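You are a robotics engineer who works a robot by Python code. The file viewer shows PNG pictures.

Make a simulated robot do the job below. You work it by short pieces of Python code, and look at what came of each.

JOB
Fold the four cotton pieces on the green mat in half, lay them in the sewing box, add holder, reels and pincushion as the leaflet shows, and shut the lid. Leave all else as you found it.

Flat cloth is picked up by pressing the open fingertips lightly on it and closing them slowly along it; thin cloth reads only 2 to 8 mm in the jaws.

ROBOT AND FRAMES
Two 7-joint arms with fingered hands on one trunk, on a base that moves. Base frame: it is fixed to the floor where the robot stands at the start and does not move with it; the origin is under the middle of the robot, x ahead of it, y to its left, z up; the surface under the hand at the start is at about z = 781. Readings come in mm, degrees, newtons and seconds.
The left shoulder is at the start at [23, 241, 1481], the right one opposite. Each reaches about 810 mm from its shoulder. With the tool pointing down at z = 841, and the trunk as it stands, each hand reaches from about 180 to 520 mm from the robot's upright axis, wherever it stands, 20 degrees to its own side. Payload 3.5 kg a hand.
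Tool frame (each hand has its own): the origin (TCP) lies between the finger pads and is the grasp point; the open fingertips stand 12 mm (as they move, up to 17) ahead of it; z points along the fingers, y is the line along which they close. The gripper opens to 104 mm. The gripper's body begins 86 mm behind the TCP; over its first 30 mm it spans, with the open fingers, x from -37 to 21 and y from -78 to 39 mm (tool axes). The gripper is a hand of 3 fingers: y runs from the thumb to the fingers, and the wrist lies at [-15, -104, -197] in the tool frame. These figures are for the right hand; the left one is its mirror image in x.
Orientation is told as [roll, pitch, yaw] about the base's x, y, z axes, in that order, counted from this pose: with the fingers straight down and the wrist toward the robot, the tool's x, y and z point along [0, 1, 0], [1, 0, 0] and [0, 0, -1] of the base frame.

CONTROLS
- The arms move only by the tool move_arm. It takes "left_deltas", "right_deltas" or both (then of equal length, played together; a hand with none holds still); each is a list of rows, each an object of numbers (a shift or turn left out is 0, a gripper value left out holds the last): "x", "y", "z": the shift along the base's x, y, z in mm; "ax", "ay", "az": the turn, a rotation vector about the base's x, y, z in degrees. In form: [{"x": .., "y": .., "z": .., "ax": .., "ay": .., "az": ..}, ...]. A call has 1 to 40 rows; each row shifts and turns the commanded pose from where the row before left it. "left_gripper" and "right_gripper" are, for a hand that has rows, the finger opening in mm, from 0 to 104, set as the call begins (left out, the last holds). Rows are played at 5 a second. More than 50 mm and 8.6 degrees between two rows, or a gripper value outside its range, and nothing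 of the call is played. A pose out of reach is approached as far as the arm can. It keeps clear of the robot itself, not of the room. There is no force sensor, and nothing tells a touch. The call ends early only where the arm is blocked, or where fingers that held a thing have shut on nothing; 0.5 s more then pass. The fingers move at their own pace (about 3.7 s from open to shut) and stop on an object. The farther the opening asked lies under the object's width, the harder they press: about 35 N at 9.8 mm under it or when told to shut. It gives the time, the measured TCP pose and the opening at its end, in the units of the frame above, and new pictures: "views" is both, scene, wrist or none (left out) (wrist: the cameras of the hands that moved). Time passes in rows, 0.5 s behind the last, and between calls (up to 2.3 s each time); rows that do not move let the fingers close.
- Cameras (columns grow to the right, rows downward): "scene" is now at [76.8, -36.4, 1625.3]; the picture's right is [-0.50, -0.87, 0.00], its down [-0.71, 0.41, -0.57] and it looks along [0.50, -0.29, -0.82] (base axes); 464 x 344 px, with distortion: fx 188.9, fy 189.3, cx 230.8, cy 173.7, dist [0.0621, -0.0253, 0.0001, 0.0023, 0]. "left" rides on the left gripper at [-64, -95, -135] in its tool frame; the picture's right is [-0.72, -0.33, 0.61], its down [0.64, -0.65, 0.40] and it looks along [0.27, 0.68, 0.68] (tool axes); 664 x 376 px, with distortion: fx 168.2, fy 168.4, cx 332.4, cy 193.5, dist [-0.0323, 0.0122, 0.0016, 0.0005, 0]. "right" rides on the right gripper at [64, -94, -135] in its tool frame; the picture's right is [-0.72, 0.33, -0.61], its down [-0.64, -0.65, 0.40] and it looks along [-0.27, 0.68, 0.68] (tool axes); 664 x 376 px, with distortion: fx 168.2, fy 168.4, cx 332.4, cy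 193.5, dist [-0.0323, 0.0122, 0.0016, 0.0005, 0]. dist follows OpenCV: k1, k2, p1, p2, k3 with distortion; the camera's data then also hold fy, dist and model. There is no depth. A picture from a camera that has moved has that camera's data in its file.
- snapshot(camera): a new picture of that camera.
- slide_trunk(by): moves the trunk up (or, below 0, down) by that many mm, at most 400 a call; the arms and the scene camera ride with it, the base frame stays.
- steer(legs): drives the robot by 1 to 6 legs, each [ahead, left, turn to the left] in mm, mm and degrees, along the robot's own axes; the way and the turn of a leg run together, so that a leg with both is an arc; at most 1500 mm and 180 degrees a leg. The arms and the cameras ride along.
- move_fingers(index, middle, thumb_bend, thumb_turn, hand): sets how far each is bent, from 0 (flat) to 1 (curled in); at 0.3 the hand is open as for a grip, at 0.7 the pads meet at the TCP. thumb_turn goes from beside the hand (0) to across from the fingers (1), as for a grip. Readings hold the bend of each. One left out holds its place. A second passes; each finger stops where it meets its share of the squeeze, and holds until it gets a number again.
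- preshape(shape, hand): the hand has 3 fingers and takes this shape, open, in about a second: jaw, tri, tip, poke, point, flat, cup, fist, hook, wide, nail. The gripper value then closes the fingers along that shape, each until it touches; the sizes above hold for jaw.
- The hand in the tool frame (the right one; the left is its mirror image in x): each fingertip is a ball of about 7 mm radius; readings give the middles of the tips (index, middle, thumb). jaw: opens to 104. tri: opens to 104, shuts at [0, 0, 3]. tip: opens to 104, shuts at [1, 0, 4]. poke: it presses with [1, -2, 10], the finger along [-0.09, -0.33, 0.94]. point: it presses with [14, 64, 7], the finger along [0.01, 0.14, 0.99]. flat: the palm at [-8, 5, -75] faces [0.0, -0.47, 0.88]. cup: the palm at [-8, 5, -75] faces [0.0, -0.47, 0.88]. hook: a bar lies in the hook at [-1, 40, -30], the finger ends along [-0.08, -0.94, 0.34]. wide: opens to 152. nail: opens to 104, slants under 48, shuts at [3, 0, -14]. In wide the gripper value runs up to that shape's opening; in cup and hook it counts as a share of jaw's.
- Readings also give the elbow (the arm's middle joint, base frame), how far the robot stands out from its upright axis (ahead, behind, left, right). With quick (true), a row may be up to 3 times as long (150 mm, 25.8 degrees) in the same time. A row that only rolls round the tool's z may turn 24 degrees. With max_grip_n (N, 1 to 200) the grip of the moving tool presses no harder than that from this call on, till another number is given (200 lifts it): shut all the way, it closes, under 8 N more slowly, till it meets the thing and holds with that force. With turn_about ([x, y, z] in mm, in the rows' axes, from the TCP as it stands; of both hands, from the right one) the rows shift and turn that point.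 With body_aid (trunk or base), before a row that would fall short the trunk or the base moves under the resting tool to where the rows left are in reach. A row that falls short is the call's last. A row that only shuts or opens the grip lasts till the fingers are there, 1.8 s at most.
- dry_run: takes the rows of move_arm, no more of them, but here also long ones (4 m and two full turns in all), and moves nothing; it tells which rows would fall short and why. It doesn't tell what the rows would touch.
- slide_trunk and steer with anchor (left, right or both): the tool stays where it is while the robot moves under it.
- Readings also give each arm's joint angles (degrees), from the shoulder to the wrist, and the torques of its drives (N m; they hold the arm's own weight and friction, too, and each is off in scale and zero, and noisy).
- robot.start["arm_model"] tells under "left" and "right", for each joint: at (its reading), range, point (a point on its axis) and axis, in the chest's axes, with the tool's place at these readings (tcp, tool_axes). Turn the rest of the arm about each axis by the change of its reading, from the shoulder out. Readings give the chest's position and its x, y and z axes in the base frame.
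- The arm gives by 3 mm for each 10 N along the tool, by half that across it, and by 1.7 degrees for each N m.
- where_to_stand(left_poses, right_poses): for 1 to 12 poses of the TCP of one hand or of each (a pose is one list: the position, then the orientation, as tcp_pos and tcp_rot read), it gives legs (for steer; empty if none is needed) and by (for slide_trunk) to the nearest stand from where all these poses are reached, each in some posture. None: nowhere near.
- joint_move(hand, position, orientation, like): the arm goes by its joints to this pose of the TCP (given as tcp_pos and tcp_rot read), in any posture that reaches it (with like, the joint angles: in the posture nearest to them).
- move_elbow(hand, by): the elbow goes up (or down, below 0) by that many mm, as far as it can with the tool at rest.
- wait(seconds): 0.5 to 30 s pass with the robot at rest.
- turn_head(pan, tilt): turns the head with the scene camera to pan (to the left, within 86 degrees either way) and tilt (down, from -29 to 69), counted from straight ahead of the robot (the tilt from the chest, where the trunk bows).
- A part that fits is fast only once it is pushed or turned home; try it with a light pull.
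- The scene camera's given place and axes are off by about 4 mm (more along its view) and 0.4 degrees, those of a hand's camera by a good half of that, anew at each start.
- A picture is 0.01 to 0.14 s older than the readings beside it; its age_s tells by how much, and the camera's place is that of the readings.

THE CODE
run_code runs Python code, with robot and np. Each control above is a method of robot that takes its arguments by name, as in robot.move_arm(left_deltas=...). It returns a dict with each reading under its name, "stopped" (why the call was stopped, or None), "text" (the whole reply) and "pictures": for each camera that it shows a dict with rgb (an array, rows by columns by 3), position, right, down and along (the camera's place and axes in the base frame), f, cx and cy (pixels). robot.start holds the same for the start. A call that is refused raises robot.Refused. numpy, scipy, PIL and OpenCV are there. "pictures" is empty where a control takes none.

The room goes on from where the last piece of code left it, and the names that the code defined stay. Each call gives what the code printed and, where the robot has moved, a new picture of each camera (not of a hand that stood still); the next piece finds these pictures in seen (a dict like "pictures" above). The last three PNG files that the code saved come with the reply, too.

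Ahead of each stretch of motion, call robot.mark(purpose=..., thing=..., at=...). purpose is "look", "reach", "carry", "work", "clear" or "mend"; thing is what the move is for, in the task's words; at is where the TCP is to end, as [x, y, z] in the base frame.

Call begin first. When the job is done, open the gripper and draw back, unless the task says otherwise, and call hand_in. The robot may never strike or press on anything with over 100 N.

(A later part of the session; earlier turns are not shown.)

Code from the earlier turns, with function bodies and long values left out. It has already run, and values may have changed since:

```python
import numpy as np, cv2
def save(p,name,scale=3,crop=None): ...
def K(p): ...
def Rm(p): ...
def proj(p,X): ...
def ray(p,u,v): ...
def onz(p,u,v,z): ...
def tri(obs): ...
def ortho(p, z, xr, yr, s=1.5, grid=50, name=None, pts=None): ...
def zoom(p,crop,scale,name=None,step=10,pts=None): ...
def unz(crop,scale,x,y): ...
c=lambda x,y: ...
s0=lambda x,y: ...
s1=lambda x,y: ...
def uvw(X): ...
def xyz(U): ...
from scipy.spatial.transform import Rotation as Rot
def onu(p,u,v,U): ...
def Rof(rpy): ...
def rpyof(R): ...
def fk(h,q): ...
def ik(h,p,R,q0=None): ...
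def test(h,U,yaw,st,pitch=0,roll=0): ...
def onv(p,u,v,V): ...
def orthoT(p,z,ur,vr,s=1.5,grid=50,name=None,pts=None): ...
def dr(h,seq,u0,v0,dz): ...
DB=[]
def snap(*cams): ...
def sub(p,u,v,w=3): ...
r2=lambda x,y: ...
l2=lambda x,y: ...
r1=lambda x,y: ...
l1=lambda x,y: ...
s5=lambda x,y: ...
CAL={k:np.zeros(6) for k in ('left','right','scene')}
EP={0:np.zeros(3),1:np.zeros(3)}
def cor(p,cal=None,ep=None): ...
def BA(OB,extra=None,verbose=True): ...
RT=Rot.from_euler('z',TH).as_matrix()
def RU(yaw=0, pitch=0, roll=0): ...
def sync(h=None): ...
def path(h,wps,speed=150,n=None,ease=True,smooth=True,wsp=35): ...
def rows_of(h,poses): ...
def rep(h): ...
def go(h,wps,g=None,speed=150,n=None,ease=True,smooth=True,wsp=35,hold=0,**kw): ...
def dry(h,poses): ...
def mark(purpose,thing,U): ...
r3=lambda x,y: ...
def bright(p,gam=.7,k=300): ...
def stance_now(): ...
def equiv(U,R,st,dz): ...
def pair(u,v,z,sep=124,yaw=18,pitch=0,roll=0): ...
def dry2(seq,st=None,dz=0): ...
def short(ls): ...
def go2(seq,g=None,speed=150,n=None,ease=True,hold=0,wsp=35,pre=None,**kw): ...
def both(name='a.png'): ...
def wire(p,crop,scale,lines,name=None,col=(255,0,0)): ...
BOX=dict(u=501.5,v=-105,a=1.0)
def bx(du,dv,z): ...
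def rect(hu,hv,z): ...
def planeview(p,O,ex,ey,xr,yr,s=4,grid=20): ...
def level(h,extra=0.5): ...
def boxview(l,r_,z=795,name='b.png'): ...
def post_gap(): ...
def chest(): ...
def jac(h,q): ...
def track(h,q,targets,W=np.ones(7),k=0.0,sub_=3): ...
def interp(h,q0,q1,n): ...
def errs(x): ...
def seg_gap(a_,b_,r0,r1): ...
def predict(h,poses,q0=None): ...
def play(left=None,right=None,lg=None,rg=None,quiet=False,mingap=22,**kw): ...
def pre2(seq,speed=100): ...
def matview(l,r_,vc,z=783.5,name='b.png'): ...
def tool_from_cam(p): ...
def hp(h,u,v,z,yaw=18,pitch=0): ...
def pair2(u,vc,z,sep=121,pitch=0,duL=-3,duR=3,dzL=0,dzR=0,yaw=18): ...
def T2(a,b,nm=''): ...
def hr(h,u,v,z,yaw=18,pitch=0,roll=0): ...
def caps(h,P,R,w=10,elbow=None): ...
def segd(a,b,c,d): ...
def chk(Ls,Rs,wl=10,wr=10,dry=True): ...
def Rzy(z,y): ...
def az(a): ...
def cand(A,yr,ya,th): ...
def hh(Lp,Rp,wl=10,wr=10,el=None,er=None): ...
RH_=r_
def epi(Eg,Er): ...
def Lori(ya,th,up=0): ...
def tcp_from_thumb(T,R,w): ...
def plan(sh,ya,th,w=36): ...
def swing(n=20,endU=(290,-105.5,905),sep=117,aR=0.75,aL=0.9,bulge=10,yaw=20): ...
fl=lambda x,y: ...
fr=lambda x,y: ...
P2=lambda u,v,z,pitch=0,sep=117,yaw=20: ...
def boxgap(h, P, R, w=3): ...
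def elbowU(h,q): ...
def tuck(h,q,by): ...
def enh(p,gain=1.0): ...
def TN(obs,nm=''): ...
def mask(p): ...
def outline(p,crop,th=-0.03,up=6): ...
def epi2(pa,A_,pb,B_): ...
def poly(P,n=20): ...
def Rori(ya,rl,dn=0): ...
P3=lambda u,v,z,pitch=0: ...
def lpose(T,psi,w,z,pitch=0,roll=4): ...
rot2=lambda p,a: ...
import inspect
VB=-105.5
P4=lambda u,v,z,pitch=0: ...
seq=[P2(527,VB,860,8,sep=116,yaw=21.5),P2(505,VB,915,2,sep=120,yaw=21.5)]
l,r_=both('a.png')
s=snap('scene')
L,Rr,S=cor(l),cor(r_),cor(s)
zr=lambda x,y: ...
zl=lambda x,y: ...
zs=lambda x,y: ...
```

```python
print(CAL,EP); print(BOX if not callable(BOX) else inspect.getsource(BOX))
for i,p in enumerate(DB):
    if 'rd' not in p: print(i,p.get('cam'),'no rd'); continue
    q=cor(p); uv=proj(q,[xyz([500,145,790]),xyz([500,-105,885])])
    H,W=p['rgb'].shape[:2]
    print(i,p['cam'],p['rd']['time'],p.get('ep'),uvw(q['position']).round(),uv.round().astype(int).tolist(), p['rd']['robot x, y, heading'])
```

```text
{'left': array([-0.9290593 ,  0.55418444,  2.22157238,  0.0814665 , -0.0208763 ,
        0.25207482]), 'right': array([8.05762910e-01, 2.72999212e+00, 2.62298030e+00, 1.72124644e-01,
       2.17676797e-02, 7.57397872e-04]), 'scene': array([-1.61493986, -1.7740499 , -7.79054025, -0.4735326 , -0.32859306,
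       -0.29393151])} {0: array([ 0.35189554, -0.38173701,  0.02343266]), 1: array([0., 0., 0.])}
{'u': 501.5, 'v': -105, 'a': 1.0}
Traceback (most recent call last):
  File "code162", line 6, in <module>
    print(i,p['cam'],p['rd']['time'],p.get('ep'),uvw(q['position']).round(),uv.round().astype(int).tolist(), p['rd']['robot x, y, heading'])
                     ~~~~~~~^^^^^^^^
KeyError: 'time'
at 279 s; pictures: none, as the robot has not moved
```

```python
for i,p in enumerate(DB):
    rd=p.get('rd',{})
    q=cor(p); uv=proj(q,[xyz([500,145,790]),xyz([500,-105,885])])
    print(i,p['cam'][0],rd.get('time'),p.get('ep'),uvw(q['position']).round().astype(int).tolist(),uv.round().astype(int).tolist(), rd.get('robot x, y, heading'), 'RH_' if p is RH_ else '')
```

```text
1038] [[162, 75], [278, 190]] None 
73 r None None [401, -140, 1038] [[162, 75], [278, 190]] None 
74 l None None [400, 41, 1035] [[448, 482], [323, 196]] None 
75 r None None [401, -140, 1038] [[162, 75], [278, 190]] None 
76 l None None [278, -139, 1044] [[267, 329], [300, 204]] None 
77 r None None [279, -209, 1042] [[204, 48], [306, 120]] None 
78 s None None [77, 24, 1438] [[135, 207], [191, 159]] None 
79 s None None [77, 24, 1438] [[135, 207], [191, 159]] None 
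80 l None None [178, -197, 938] [[204, 285], [221, 168]] None 
81 r None None [178, -257, 938] [[247, -19], [360, 43]] None 
82 l None None [180, -202, 928] [[197, 285], [213, 166]] None 
83 r None None [179, -256, 926] [[248, -25], [365, 38]] None 
84 l None None [181, -201, 946] [[208, 285], [225, 171]] None 
85 r None None [179, -256, 945] [[246, -11], [356, 50]] None 
86 l None None [145, -189, 925] [[200, 272], [216, 157]] None 
87 r None None [143, -264, 925] [[267, -13], [373, 43]] None 
88 s None None [77, 24, 1438] [[135, 207], [191, 159]] None 
89 l None None [145, -189, 925] [[200, 272], [216, 157]] None 
90 r None None [143, -264, 925] [[267, -13], [373, 43]] None 
91 s None None [77, 24, 1438] [[135, 207], [191, 159]] None 
92 l None None [166, -194, 941] [[205, 284], [222, 168]] None 
93 r None None [166, -258, 940] [[256, -8], [363, 50]] None 
94 l None None [167, -193, 926] [[198, 284], [213, 164]] None 
95 r None None [167, -255, 926] [[260, -16], [371, 43]] None 
96 l None None [168, -193, 955] [[212, 284], [230, 172]] None 
97 r None None [167, -255, 953] [[255, 2], [358, 60]] None 
98 l None None [171, -194, 928] [[197, 283], [212, 163]] None 
99 r None None [167, -254, 953] [[255, 2], [358, 60]] None 
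100 l None None [171, -194, 928] [[197, 283], [212, 163]] None 
101 r None None [167, -255, 953] [[255, 2], [358, 60]] None 
102 l None None [171, -194, 956] [[212, 283], [229, 171]] None 
103 r None None [167, -255, 953] [[255, 2], [358, 60]] None 
104 l None None [171, -194, 956] [[212, 283], [229, 171]] None 
105 r None None [173, -255, 955] [[255, -4], [360, 55]] None 
106 l None None [171, -194, 956] [[212, 283], [229, 171]] None 
107 r None None [177, -254, 938] [[254, -12], [365, 48]] None 
108 l None None [172, -191, 1033] [[246, 285], [268, 189]] None 
109 r None None [177, -253, 1033] [[242, 39], [329, 95]] None 
110 s None None [77, 24, 1438] [[135, 207], [191, 159]] None 
111 l None None [142, -182, 1003] [[176, 284], [233, 178]] None 
112 r None None [159, -273, 968] [[258, -119], [366, 21]] None 
113 l None None [244, -2, 1033] [[287, 194], [406, 121]] None 
114 r None None [331, 47, 1118] [[107, 172], [302, 171]] None 
115 l None None [244, -2, 1033] [[287, 194], [406, 121]] None 
116 r None None [331, 47, 1118] [[107, 172], [302, 171]] None RH_
117 l None None [252, -31, 1028] [[330, 195], [477, 252]] None 
118 r None None [352, 47, 1118] [[101, 185], [304, 180]] None 
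119 l None None [280, -47, 1020] [[317, 191], [465, 250]] None 
120 r None None [352, 47, 1118] [[101, 185], [304, 180]] None 
121 l None None [278, -58, 1018] [[315, 188], [457, 242]] None 
122 r None None [352, 47, 1118] [[101, 185], [304, 180]] None 
123 l None None [247, -39, 1070] [[300, 266], [339, 150]] None 
124 r None None [249, -102, 1069] [[255, 107], [347, 181]] None 
125 s None None [77, 24, 1438] [[135, 207], [191, 159]] None 
126 l None None [258, -69, 940] [[237, 275], [272, 113]] None 
127 r None None [260, -132, 939] [[262, 34], [398, 119]] None 
128 l None None [403, -74, 930] [[264, 421], [348, 141]] None 
129 r None None [406, -137, 930] [[63, -45], [314, 139]] None 
130 l None None [412, -73, 1059] [[328, 362], [403, 203]] None 
131 r None None [415, -138, 1058] [[141, 85], [259, 203]] None 
132 r None None [290, -204, 1017] [[56, -35], [266, 79]] None 
133 r None None [233, -278, 940] [[-10000, -10000], [156, -210]] None 
134 r None None [233, -276, 929] [[-10000, -10000], [150, -257]] None 
135 r None None [233, -276, 928] [[-10000, -10000], [150, -260]] None 
136 r None None [221, -275, 926] [[-10000, -10000], [175, -207]] None 
137 r None None [223, -271, 948] [[-10000, -10000], [199, -121]] None 
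138 l None None [206, 40, 985] [[286, 212], [326, 73]] None 
139 r None None [205, -15, 947] [[275, 61], [416, 137]] None 
140 l None None [206, 40, 985] [[286, 212], [326, 73]] None 
141 r None None [205, -15, 948] [[275, 62], [415, 137]] None 
142 l None None [201, -15, 987] [[271, 232], [307, 101]] None 
143 r None None [198, -102, 990] [[270, 65], [382, 135]] None 
144 l None None [195, -99, 987] [[250, 260], [278, 140]] None 
145 r None None [195, -174, 994] [[262, 47], [364, 112]] None 
146 s None None [77, 24, 1438] [[135, 207], [191, 159]] None 
147 l None None [201, -113, 938] [[232, 243], [259, 112]] None 
148 r None None [195, -174, 994] [[262, 47], [364, 112]] None 
149 l None None [204, -117, 935] [[229, 245], [256, 113]] None 
150 r None None [195, -174, 994] [[262, 47], [364, 112]] None 
151 l None None [204, -117, 935] [[229, 245], [256, 113]] None 
152 r None None [195, -174, 994] [[262, 47], [364, 112]] None 
153 l None None [183, -95, 1031] [[266, 258], [296, 151]] None 
154 r None None [195, -174, 994] [[262, 47], [364, 112]] None 
155 s None None [77, 24, 1438] [[135, 207], [191, 159]] None 
156 l None None [223, 73, 1040] [[293, 305], [288, 166]] None 
157 r None None [210, -113, 984] [[304, 89], [402, 165]] None 
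158 s None None [77, 24, 1438] [[135, 207], [191, 159]] None 
159 l None None [223, 73, 1040] [[293, 305], [288, 166]] None 
160 r None None [299, -115, 978] [[388, 152], [553, 263]] None 
161 l None None [223, 73, 1040] [[293, 305], [288, 166]] None 
162 r None None [299, -115, 978] [[388, 152], [553, 262]] None 
163 l None None [226, -31, 1050] [[292, 255], [328, 138]] None 
164 r None None [229, -94, 1049] [[269, 105], [363, 177]] None 
165 s None None [77, 24, 1438] [[135, 207], [191, 159]] None 
166 l None None [256, -45, 941] [[245, 264], [282, 98]] None 
167 r None None [259, -108, 940] [[273, 47], [410, 135]] None 
168 l None None [246, -39, 970] [[261, 259], [298, 110]] None 
169 r None None [258, -108, 940] [[273, 47], [410, 135]] None 
170 s None None [77, 24, 1438] [[135, 207], [191, 159]] None 
171 l None None [228, -86, 970] [[250, 260], [283, 126]] None 
172 r None None [234, -150, 942] [[263, 27], [391, 103]] None 
173 l None None [255, 3, 917] [[229, 421], [233, 176]] None 
174 r None None [233, -150, 942] [[263, 27], [391, 104]] None 
175 l None None [182, -56, 916] [[233, 287], [250, 140]] None 
176 r None None [233, -150, 942] [[263, 27], [391, 104]] None 
177 l None None [193, -52, 925] [[224, 310], [228, 149]] None 
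178 r None None [233, -150, 942] [[263, 27], [391, 104]] None 
179 l None None [200, -76, 925] [[231, 272], [244, 124]] None 
180 r None None [233, -150, 942] [[263, 27], [391, 104]] None 
181 l None None [222, -87, 972] [[249, 263], [280, 131]] None 
182 r None None [234, -150, 942] [[263, 27], [391, 104]] None 
183 l None None [253, -91, 932] [[222, 290], [250, 126]] None 
184 r None None [234, -150, 942] [[263, 27], [391, 104]] None 
185 l None None [252, -90, 932] [[222, 289], [250, 126]] None 
186 r None None [234, -150, 942] [[263, 27], [391, 104]] None 
187 l None None [252, -90, 932] [[222, 289], [250, 126]] None 
188 r None None [234, -150, 942] [[263, 27], [391, 104]] None 
189 s None None [77, 24, 1438] [[135, 207], [191, 159]] None 
190 l None None [251, -83, 985] [[255, 286], [288, 146]] None 
191 r None None [254, -149, 984] [[258, 56], [369, 133]] None 
192 l None None [401, -73, 935] [[271, 425], [350, 146]] None 
193 r None None [404, -139, 934] [[92, -23], [312, 143]] None 
194 l None None [396, -72, 938] [[273, 416], [349, 148]] None 
195 r None None [399, -139, 938] [[104, -11], [313, 146]] None 
196 l None None [391, -68, 1046] [[322, 357], [389, 192]] None 
197 r None None [393, -142, 1044] [[158, 78], [274, 191]] None 
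198 s None None [77, 24, 1438] [[135, 207], [191, 159]] None
at 279 s; pictures: none, as the robot has not moved
```

```python
print([ (i,DB[i]['cam'][0],DB[i].get('ep'),uvw(cor(DB[i])['position']).round().astype(int).tolist()) for i in range(0,73)])
zoom(bright(DB[116]),(0,60,420,300),4.5,'a.png'); zoom(bright(DB[156]),(200,80,420,376),4,'b.png'); zoom(bright(DB[117]),(240,110,560,340),5,'c.png')
```

```text
[(0, 's', 1, [46, 94, 1629]), (1, 'l', 1, [160, 47, 1151]), (2, 'r', 1, [165, -111, 1133]), (3, 's', 1, [61, 95, 1498]), (4, 'l', 1, [160, 48, 1022]), (5, 'r', 1, [164, -110, 1004]), (6, 'r', 1, [139, -163, 941]), (7, 'r', None, [139, -163, 928]), (8, 'r', None, [137, -163, 924]), (9, 's', None, [61, 95, 1498]), (10, 'l', None, [160, 48, 1021]), (11, 'r', None, [138, -163, 942]), (12, 'l', None, [160, 48, 1021]), (13, 's', None, [61, 95, 1498]), (14, 'r', None, [148, -163, 927]), (15, 'r', None, [148, -163, 927]), (16, 's', None, [61, 95, 1498]), (17, 'r', None, [180, -163, 983]), (18, 'l', None, [160, 48, 1021]), (19, 's', None, [61, 95, 1498]), (20, 'r', None, [137, -162, 963]), (21, 'r', None, [182, -164, 926]), (22, 'r', None, [153, -163, 925]), (23, 's', None, [77, 24, 1438]), (24, 'l', None, [190, 4, 985]), (25, 'r', None, [190, -74, 984]), (26, 'l', None, [188, 4, 928]), (27, 'r', None, [188, -75, 927]), (28, 'l', None, [188, 4, 943]), (29, 'r', None, [188, -75, 941]), (30, 'l', None, [182, 4, 1015]), (31, 'r', None, [181, -75, 1014]), (32, 's', None, [77, 24, 1438]), (33, 'l', None, [255, 3, 935]), (34, 'r', None, [253, -75, 936]), (35, 's', None, [77, 24, 1438]), (36, 'l', None, [347, -66, 1067]), (37, 'r', None, [345, -145, 1068]), (38, 's', None, [77, 24, 1437]), (39, 'l', None, [413, -66, 941]), (40, 'r', None, [411, -145, 943]), (41, 's', None, [77,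 24, 1437]), (42, 'l', None, [408, -66, 928]), (43, 'r', None, [406, -146, 927]), (44, 'l', None, [340, -66, 1043]), (45, 'r', None, [338, -145, 1044]), (46, 'l', None, [412, -66, 934]), (47, 'r', None, [409, -144, 934]), (48, 'l', None, [382, -66, 1046]), (49, 'r', None, [381, -145, 1047]), (50, 'l', None, [187, 197, 939]), (51, 'r', None, [185, 118, 939]), (52, 'l', None, [184, 197, 927]), (53, 'r', None, [184, 117, 927]), (54, 'l', None, [184, 196, 943]), (55, 'r', None, [185, 118, 943]), (56, 'l', None, [177, 196, 925]), (57, 'r', None, [185, 117, 943]), (58, 'l', None, [182, 195, 954]), (59, 'r', None, [183, 117, 954]), (60, 'l', None, [177, 192, 928]), (61, 'r', None, [182, 118, 954]), (62, 'l', None, [267, 157, 938]), (63, 'r', None, [266, 82, 938]), (64, 's', None, [77, 24, 1438]), (65, 'l', None, [350, -67, 1136]), (66, 'r', None, [350, -143, 1137]), (67, 'l', None, [411, -65, 940]), (68, 'r', None, [412, -140, 940]), (69, 'l', None, [402, -65, 1039]), (70, 'r', None, [401, -140, 1038]), (71, 'l', None, [414, 41, 936]), (72, 'r', None, [401, -140, 1038])]
at 279 s; pictures: a.png, b.png, c.png
```

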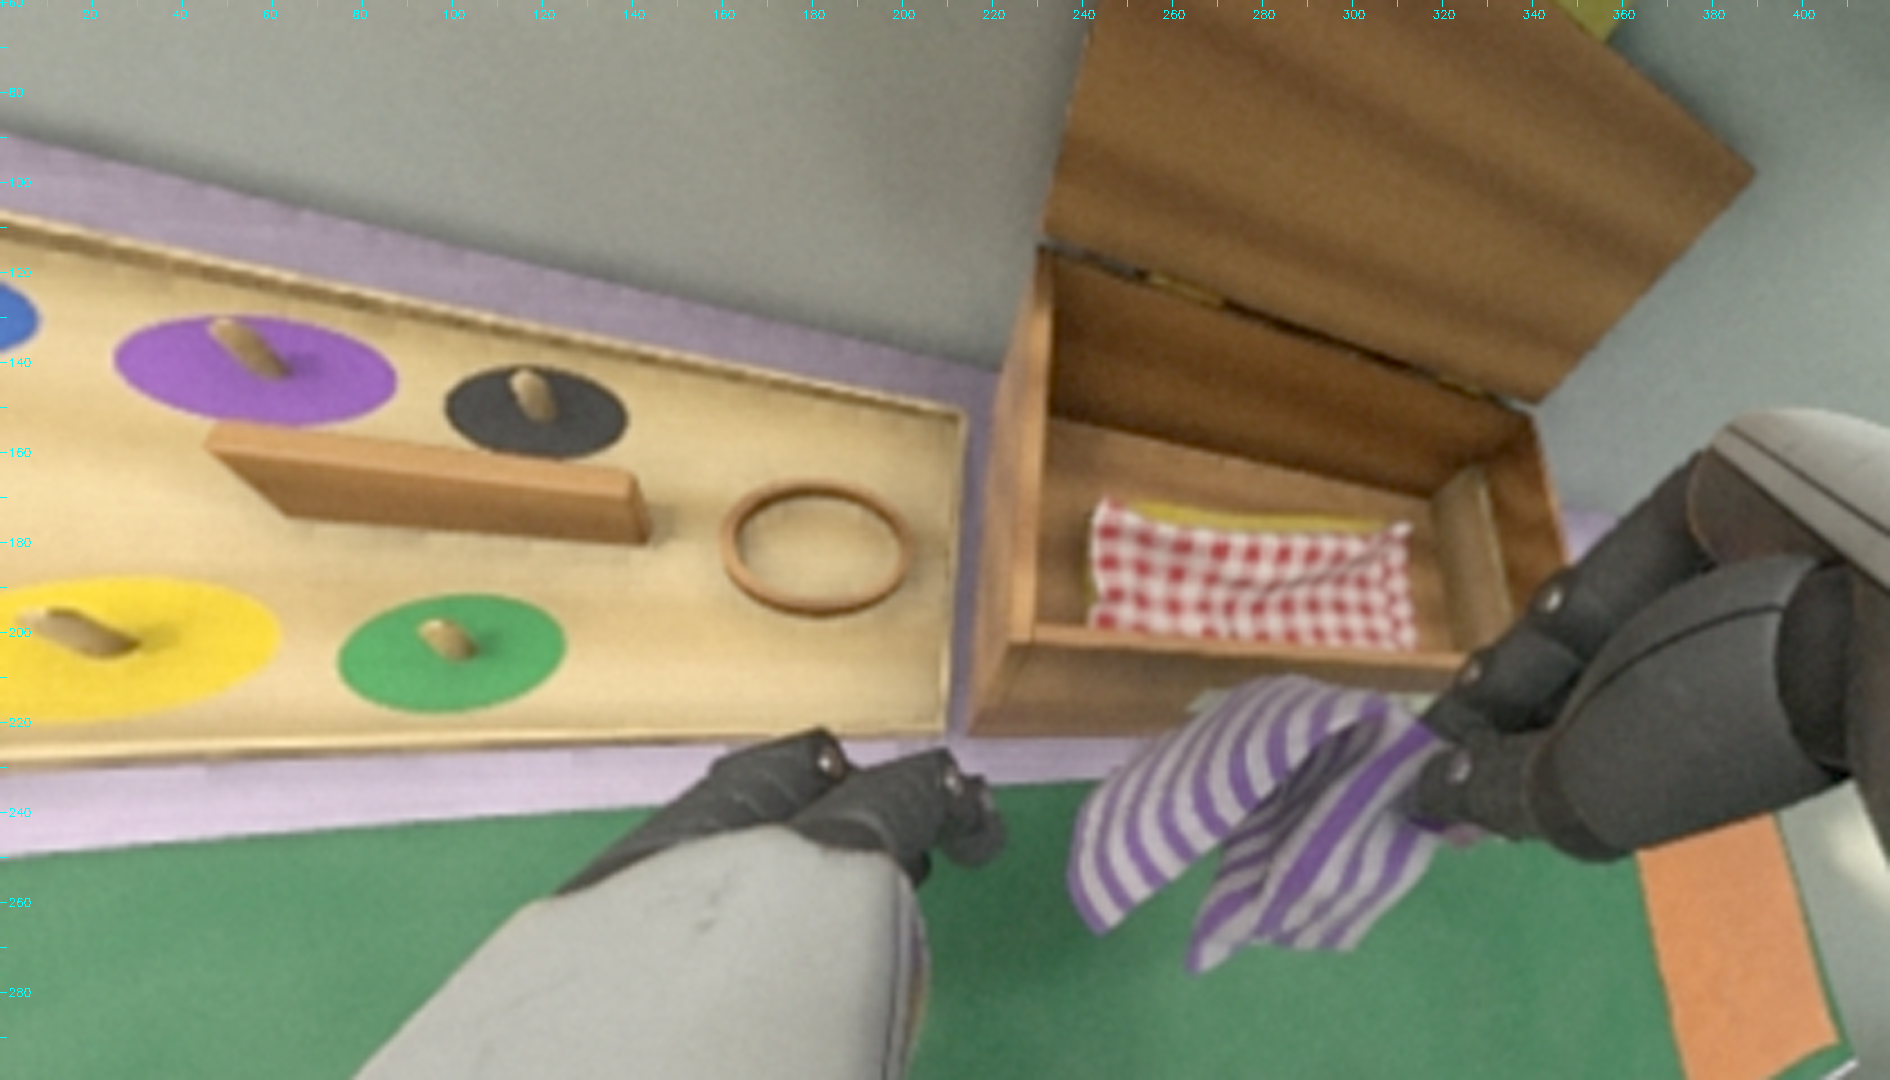

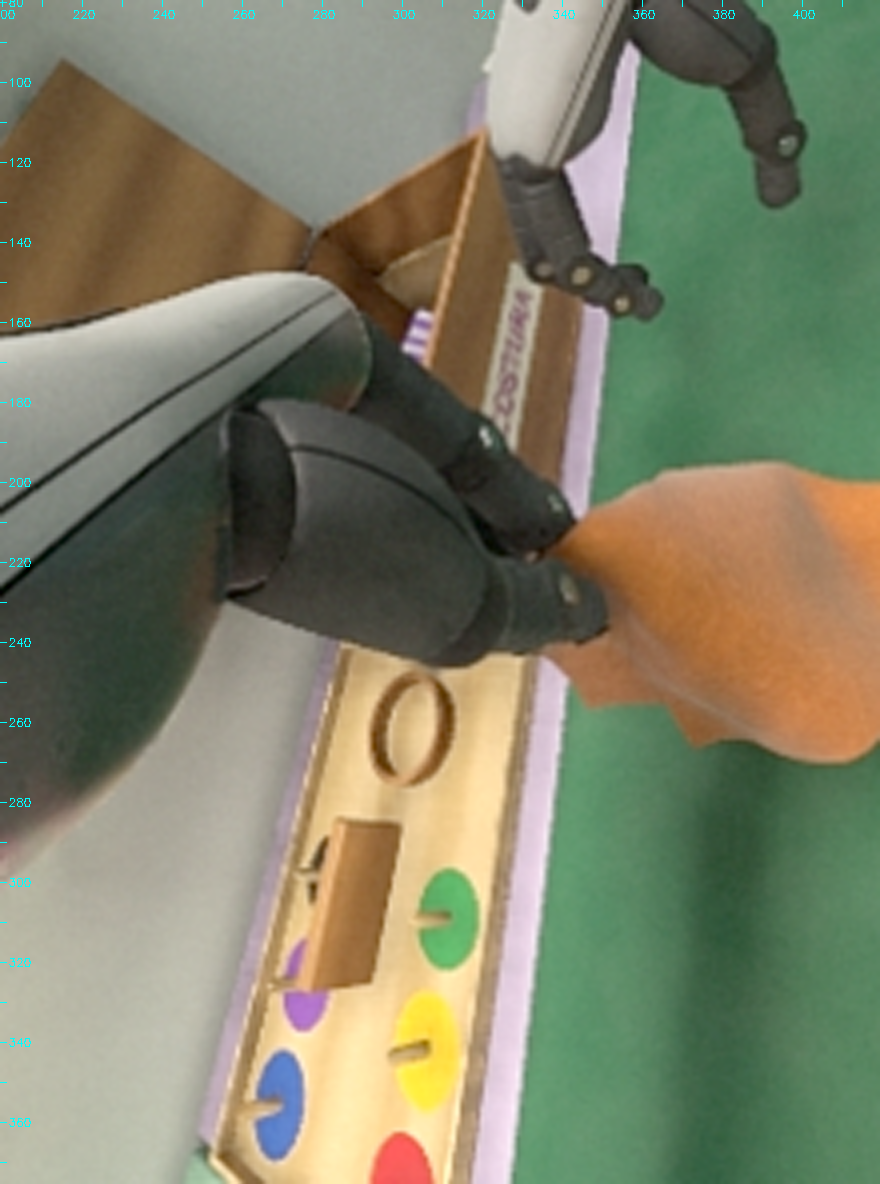

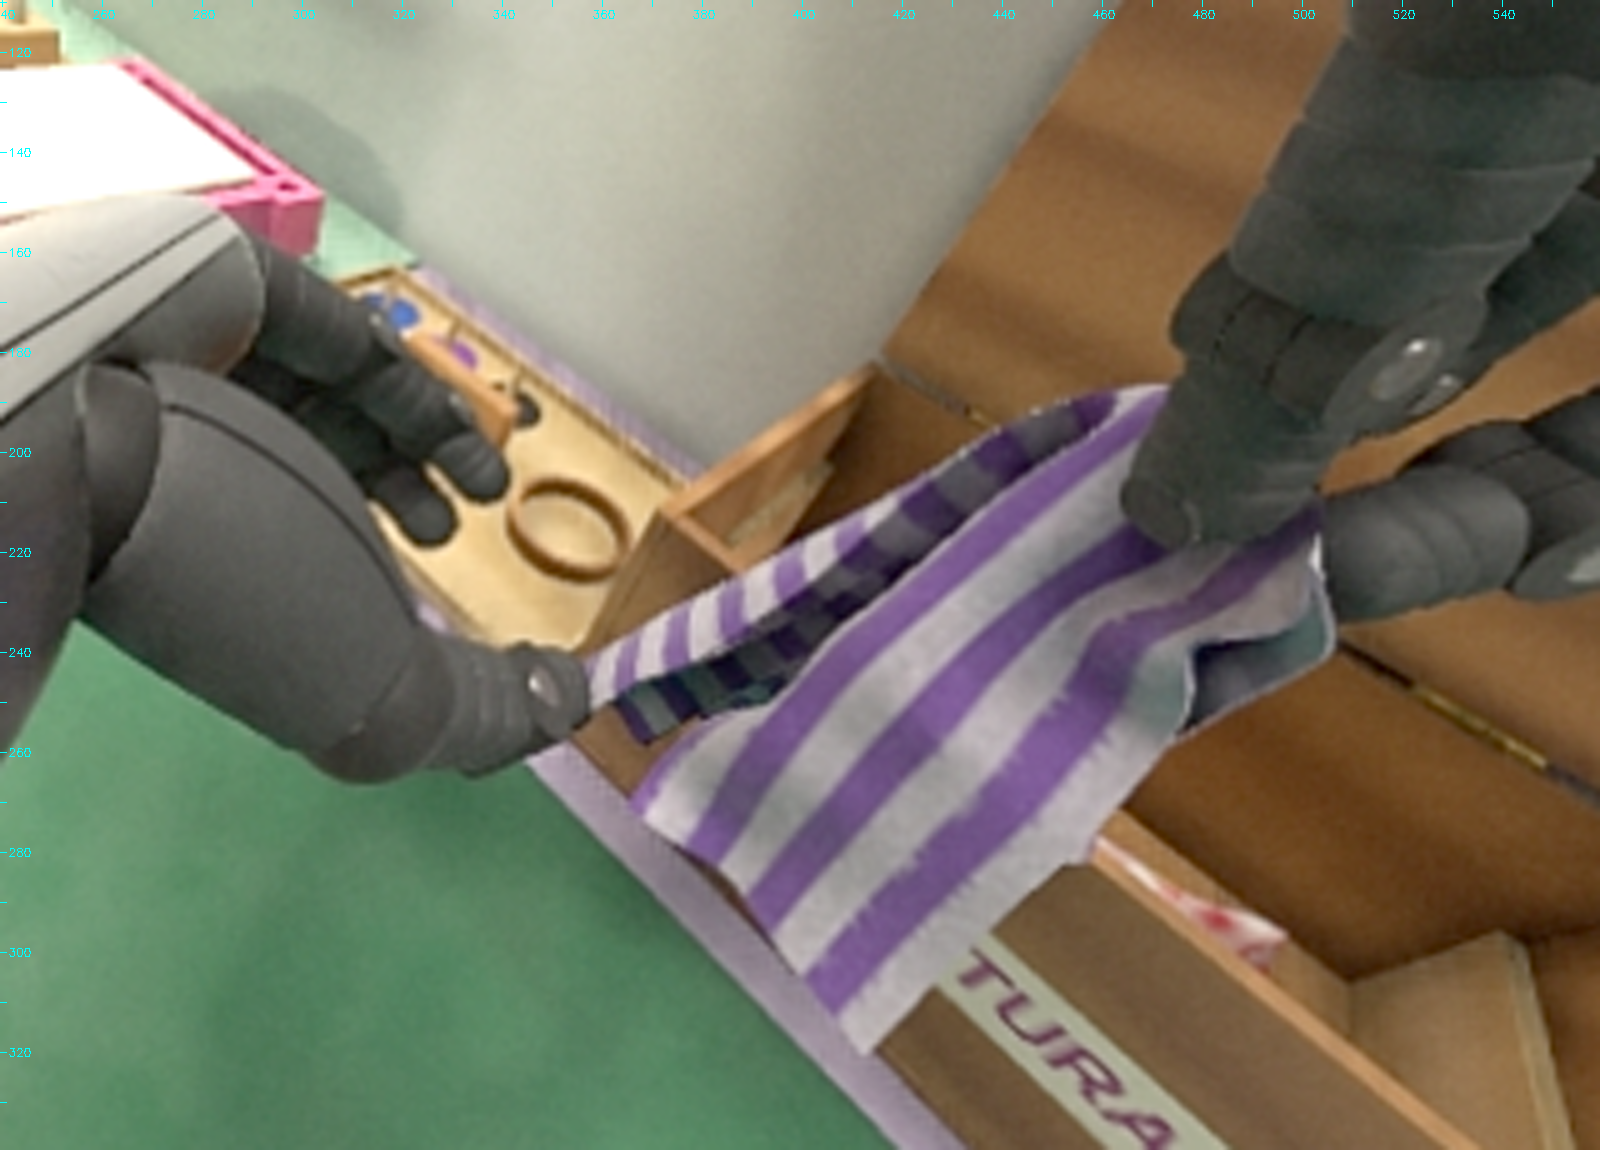

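```python
from scipy.optimize import least_squares
from scipy.ndimage import map_coordinates, gaussian_filter
M=dict(hu=497.,hv=142.,ha=1.0,hz=781.5, # holder pose (hz bottom)
       hf=5.0,hU=70.,hV=114.,hr=12.,ht=3.,pu=42.,pv=45.5,p0=0.,dr=20.5,ph=18.,gU=4.5,gV=30.5,gz=40.,rv=-71.,rr=25.,rh=12.,
       bu=501.5,bv=-105.,ba=1.0,bz=885.,bU=76.5,bV=122.5,bt=6.,bz0=781.5,lz=842.,lt=7.,sV=52.,s0=822.,s1=846.)
def HT(m,P):
    P=np.atleast_2d(np.array(P,float)); 
    R=Rot.from_euler('xyz',[m.get('hx',0),m.get('hy',0),m['ha']],degrees=True).as_matrix()
    return P@R.T+[m['hu'],m['hv'],m['hz']]
def BT(m,P):
    P=np.atleast_2d(np.array(P,float)); R=Rot.from_euler('z',m['ba'],degrees=True).as_matrix()
    return P@R.T+[m['bu'],m['bv'],0]
PINS=dict(green=(-1,0),yellow=(-1,1),red=(-1,2),black=(1,0),purple=(1,1),blue=(1,2))
def pinL(m,c,z=0): a,b=PINS[c]; return np.array([a*m['pu'],m['p0']+b*m['pv'],m['hf']+z])
def circ(c,r,n=25): t=np.linspace(0,2*np.pi,n); return np.c_[c[0]+r*np.cos(t),c[1]+r*np.sin(t),np.full(n,c[2])]
def rect(a,b,z): return np.array([[-a,-b,z],[-a,b,z],[a,b,z],[a,-b,z],[-a,-b,z]],float)
def hlines(m):
    o=[HT(m,circ(pinL(m,c),m['dr'])) for c in PINS]+[HT(m,[pinL(m,c),pinL(m,c,m['ph'])]) for c in PINS]
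    o+=[HT(m,rect(m['hU'],m['hV'],0)),HT(m,rect(m['hU'],m['hV'],m['hr'])),HT(m,rect(m['gU'],m['gV'],m['gz'])),HT(m,rect(m['gU'],m['gV'],m['hf'])),HT(m,circ([0,m['rv'],m['rh']],m['rr']))]
    return o
def blines(m):
    o=[BT(m,rect(m['bU'],m['bV'],m['bz'])),BT(m,rect(m['bU']-m['bt'],m['bV']-m['bt'],m['bz'])),BT(m,rect(m['bU'],m['bV'],m['bz0']))]
    o+=[BT(m,[[-m['bU'],-m['sV'],m['s0']],[-m['bU'],m['sV'],m['s0']],[-m['bU'],m['sV'],m['s1']],[-m['bU'],-m['sV'],m['s1']],[-m['bU'],-m['sV'],m['s0']]])]
    for s_ in (1,-1): o+=[BT(m,[[-m['bU']+m['bt'],s_*(m['bV']-m['bt']-m['lt']),m['lz']],[m['bU']-m['bt'],s_*(m['bV']-m['bt']-m['lt']),m['lz']]])]
    return o
wire(DB[116],(0,60,420,300),4.5,hlines(M)+blines(M),'a.png'); wire(DB[197],(0,0,380,376),4,hlines(M)+blines(M),'b.png'); wire(DB[196],(240,70,560,376),4.5,hlines(M)+blines(M),'c.png');
```

```text
at 279 s; pictures: a.png, b.png, c.png
```

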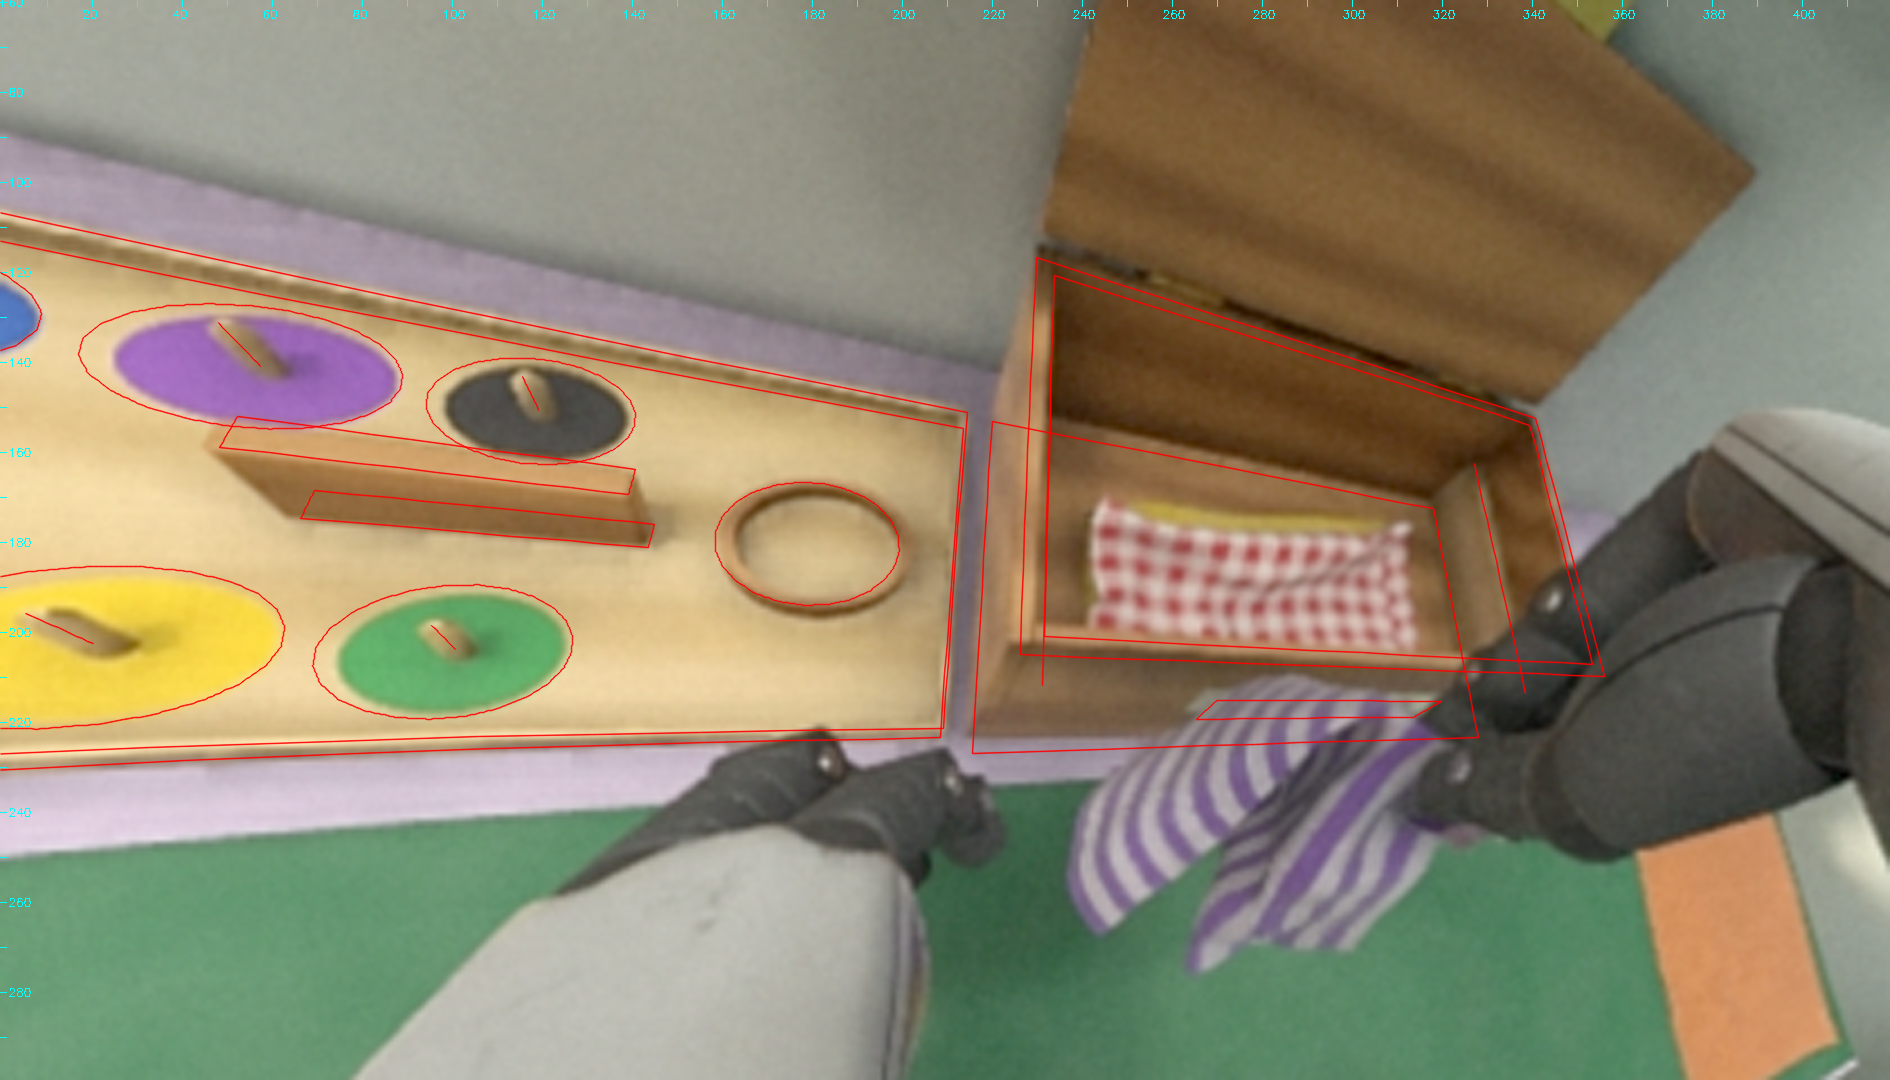

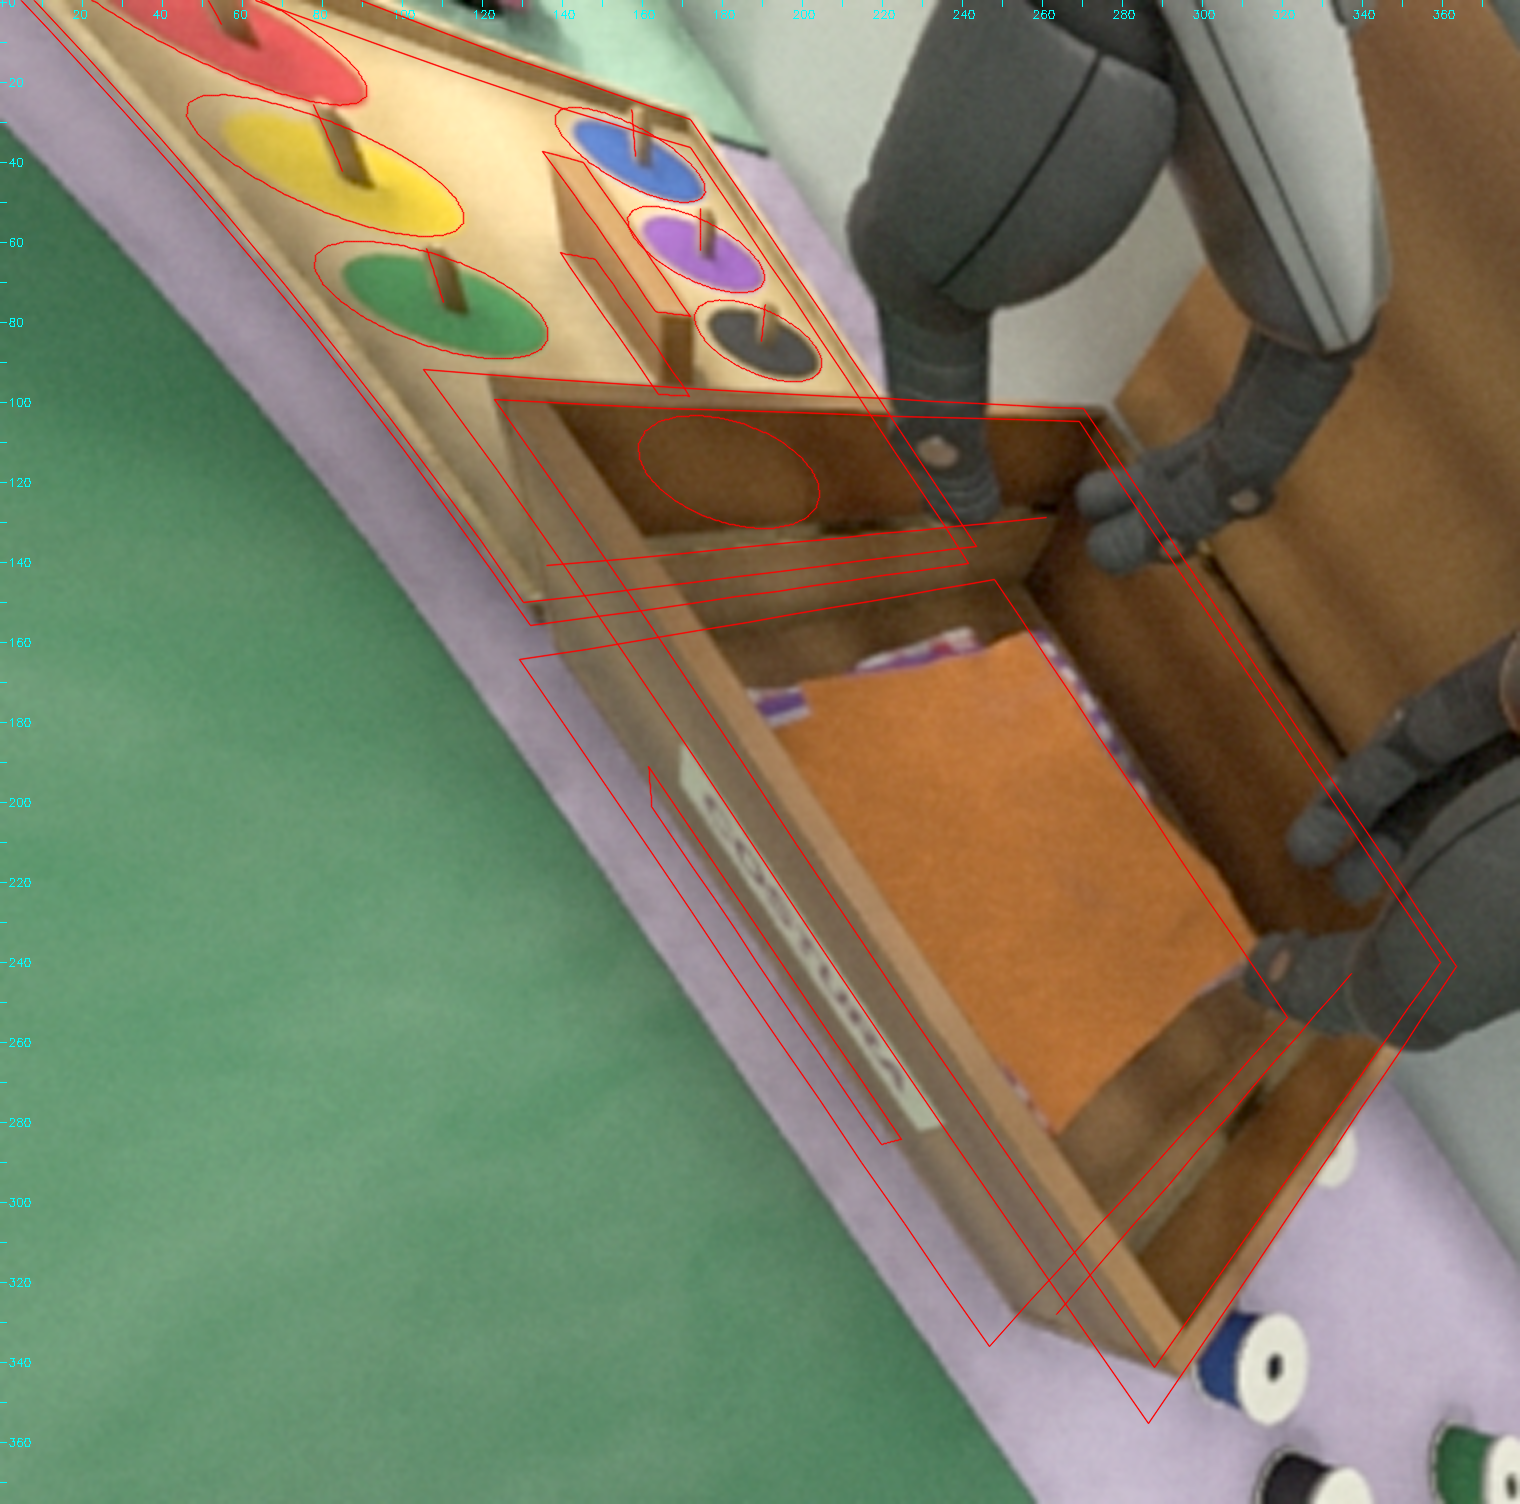

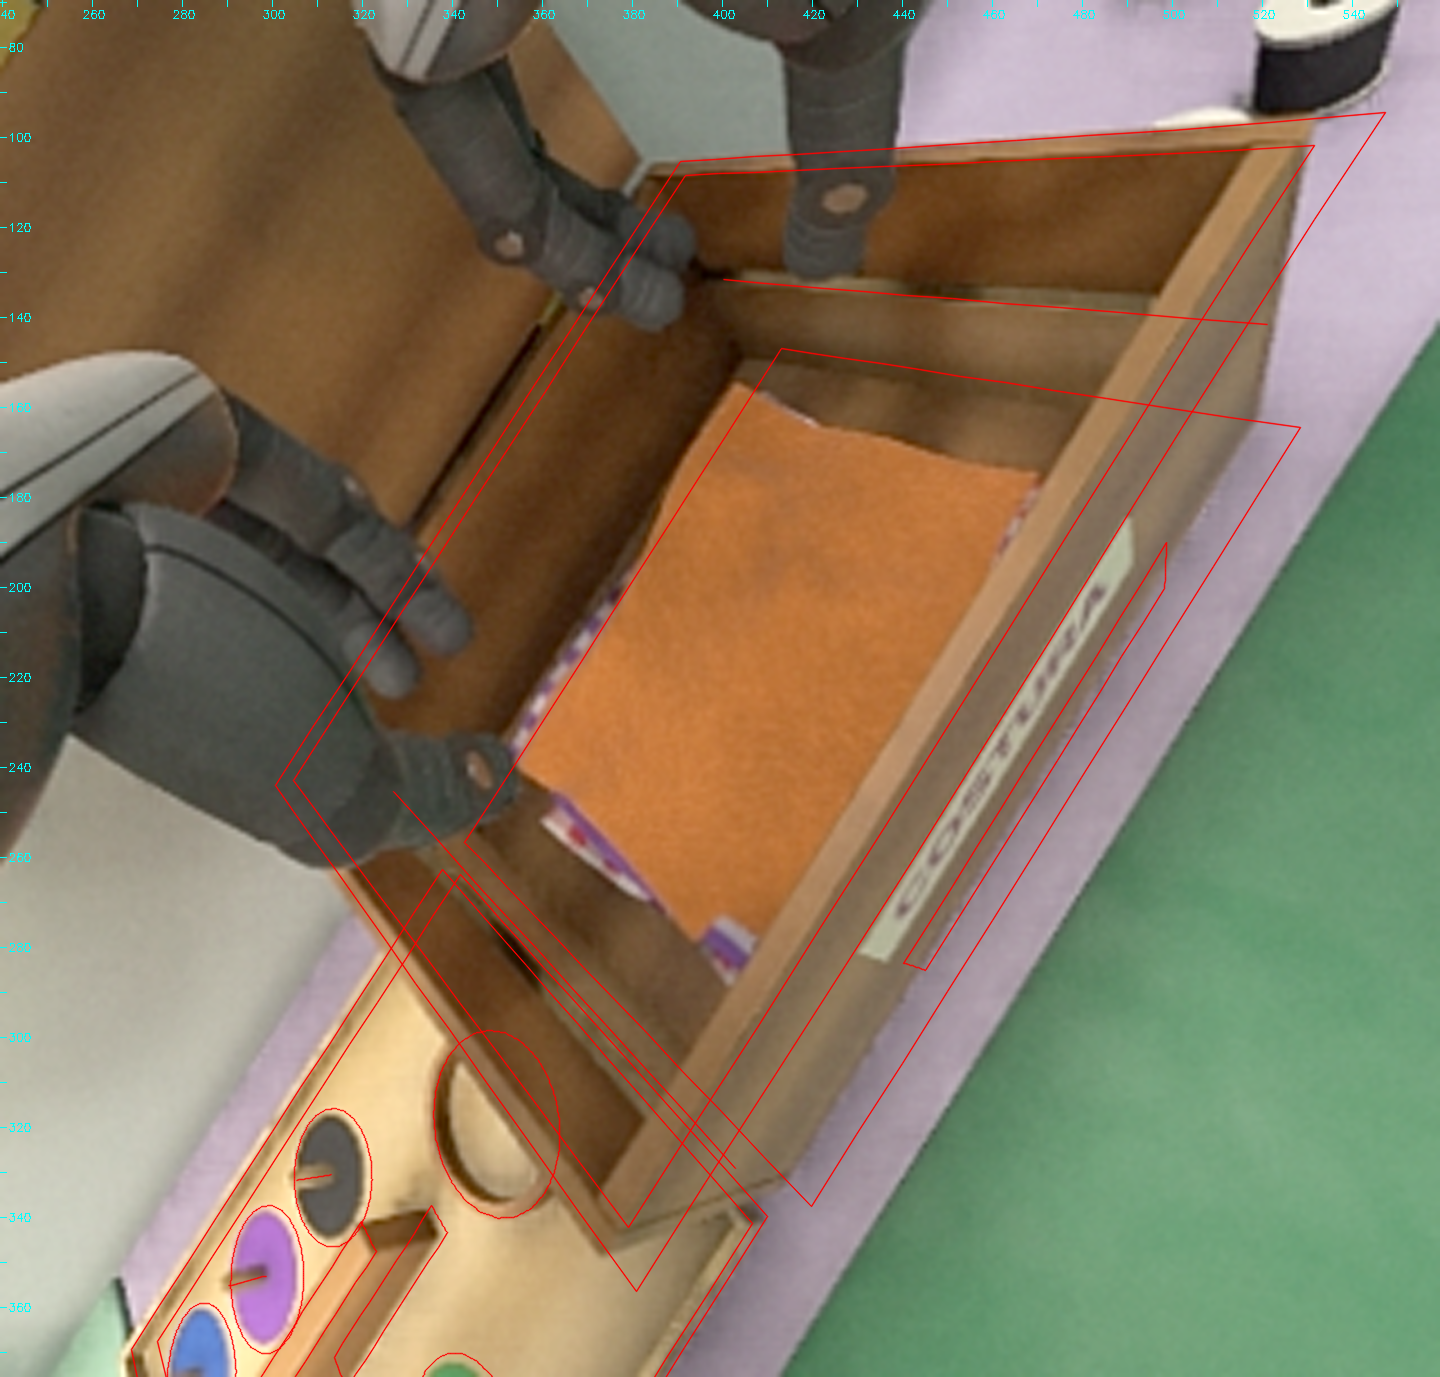

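```python
def projU(q,U): 
    U=np.atleast_2d(U); return proj(q,U@RT.T)
print(np.allclose(xyz([1,2,3]),RT@np.array([1,2,3])))
def lab(p):
    if 'lab' not in p:
        im=p['rgb'].astype(np.float32)/255
        p['lab']=np.stack([gaussian_filter(c_,0.5) for c_ in cv2.split(im)],-1)
    return p['lab']
def samp(p,xy):
    A=lab(p); return np.stack([map_coordinates(A[...,k],[xy[...,1],xy[...,0]],order=3,mode='nearest',prefilter=True) for k in range(3)],-1)
from scipy.ndimage import spline_filter
def samp(p,xy):
    if 'sp' not in p: A=lab(p); p['sp']=[spline_filter(A[...,k].astype(float),3) for k in range(3)]
    return np.stack([map_coordinates(p['sp'][k],[xy[...,1],xy[...,0]],order=3,mode='nearest',prefilter=False) for k in range(3)],-1)
def seg(a,b,n): return np.linspace(a,b,n)
def box_edges(m,n=24):
    U,V,t,z,z0=m['bU'],m['bV'],m['bt'],m['bz'],m['bz0']; E={}
    k=.93
    E['fo']=seg([-U,-V*k,z],[-U,V*k,z],n); E['fi']=seg([-U+t,-V*.9,z],[-U+t,V*.9,z],n); E['fb']=seg([-U,-V*k,z0],[-U,V*k,z0],n)
    E['lo']=seg([-U*k,V,z],[U*k,V,z],n); E['li']=seg([-U*.85,V-t,z],[U*.85,V-t,z],n)
    E['ro']=seg([-U*k,-V,z],[U*k,-V,z],n); E['ri']=seg([-U*.85,-V+t,z],[U*.85,-V+t,z],n)
    E['bo']=seg([U,-V*k,z],[U,V*k,z],n); E['bi']=seg([U-t,-V*.9,z],[U-t,V*.9,z],n)
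    E['vl']=seg([-U,V,z0+8],[-U,V,z-8],10); E['vr']=seg([-U,-V,z0+8],[-U,-V,z-8],10)
    s=m['sV']; uu=-U-0.3
    E['s0']=seg([uu,-s*.9,m['s0']],[uu,s*.9,m['s0']],12); E['s1']=seg([uu,-s*.9,m['s1']],[uu,s*.9,m['s1']],12)
    E['sl']=seg([uu,s,m['s0']+4],[uu,s,m['s1']-4],5); E['sr']=seg([uu,-s,m['s0']+4],[uu,-s,m['s1']-4],5)
    return {k_:BT(m,v) for k_,v in E.items()}
def hol_edges(m,n=20):
    E={c:circ(pinL(m,c),m['dr'],25)[:-1] for c in PINS}
    U,V,r=m['hU'],m['hV'],m['hr']; k=.93
    E['hfb']=seg([-U,-V*k,0],[-U,V*k,0],n); E['hft']=seg([-U,-V*k,r],[-U,V*k,r],n); E['hbt']=seg([U,-V*k,r],[U,V*k,r],n)
    E['hlt']=seg([-U*k,V,r],[U*k,V,r],n); E['hrt']=seg([-U*k,-V,r],[U*k,-V,r],n); E['hrb']=seg([-U*k,-V,0],[U*k,-V,0],n); E['hlb']=seg([-U*k,V,0],[U*k,V,0],n)
    a,b,z=m['gU'],m['gV'],m['gz']
    E['gb']=seg([a,-b*.9,z],[a,b*.9,z],10); E['gf']=seg([-a,-b*.9,z],[-a,b*.9,z],10); E['gf0']=seg([-a,-b*.9,m['hf']],[-a,b*.9,m['hf']],10)
    E['gvl']=seg([-a,b,m['hf']+4],[-a,b,z-4],6); E['gvr']=seg([-a,-b,m['hf']+4],[-a,-b,z-4],6); E['gvr2']=seg([a,-b,m['hf']+4],[a,-b,z-4],6)
    return {k_:HT(m,v) for k_,v in E.items()}
def alledges(m): return {**box_edges(m),**hol_edges(m)}
def normals(uv,closed):
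    t=(np.roll(uv,-1,0)-np.roll(uv,1,0)) if closed else np.gradient(uv,axis=0)
    t/=np.linalg.norm(t,axis=1,keepdims=True)+1e-9; return np.c_[-t[:,1],t[:,0]]
def findedges(p,q,E,keys,w=2.0,thr=0.025,mask=None):
    out=[]; H,W=p['rgb'].shape[:2]; s=np.arange(-w-1,w+1.01,.1)
    for k in keys:
        uv=projU(q,E[k]); nn=normals(uv,k in PINS)
        for i,(a,b) in enumerate(zip(uv,nn)):
            if not(3<a[0]<W-4 and 3<a[1]<H-4): continue
            if mask is not None and mask[int(a[1]+.5),int(a[0]+.5)]: continue
            c=samp(p,a+s[:,None]*b); g=np.linalg.norm(c[10:]-c[:-10],axis=1); sc=s[5:-5]
            j=np.argmax(g*np.exp(-.5*(sc/(w*1.0))**2))
            while 0<j<len(g)-1 and max(g[j-1],g[j+1])>g[j]: j+=1 if g[j+1]>g[j-1] else -1
            if g[j]<thr or j in(0,len(g)-1): continue
            out.append((k,i,a+sc[j]*b,b))
    return out
def handmask(p):
    im=cv2.GaussianBlur(p['rgb'],(0,0),1.2).astype(float); mx=im.max(2); mn=im.min(2)
    m=((mx-mn)<0.22*mx)&(mx<75)
    m=cv2.morphologyEx(m.astype(np.uint8),cv2.MORPH_OPEN,np.ones((5,5),np.uint8))
    return cv2.dilate(m,np.ones((7,7),np.uint8))>0
# start from corner picks
L,Rr=cor(DB[196]),cor(DB[197])
TN([(Rr,122,93.2),(L,373.9,348.4)],'FL out');TN([(Rr,137,100),(L,372.4,335.7)],'FL in');TN([(Rr,295,344),(L,531,96.6)],'FR out');TN([(Rr,296,331),(L,516.8,102.8)],'FR in');TN([(Rr,254,328.5),(L,520,160.6)],'FR bot');
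```

```text
True
FL out [430.7  18.3 882.9] [array([-1.,  0.]), array([-0.6, -0.6])]
FL in [436.7  13.2 882.3] [array([-0.8,  0.1]), array([-0.5, -0.5])]
FR out [ 436.3 -230.3  882.9] [array([-0.3,  0.4]), array([-0.5, -0. ])]
FR in [ 442.1 -223.8  883.7] [array([-0.2,  0.2]), array([-0.3, -0. ])]
FR bot [ 434.3 -224.9  793.4] [array([-0.3,  0.4]), array([-0.6, -0.1])]
at 279 s; pictures: none, as the robot has not moved
```

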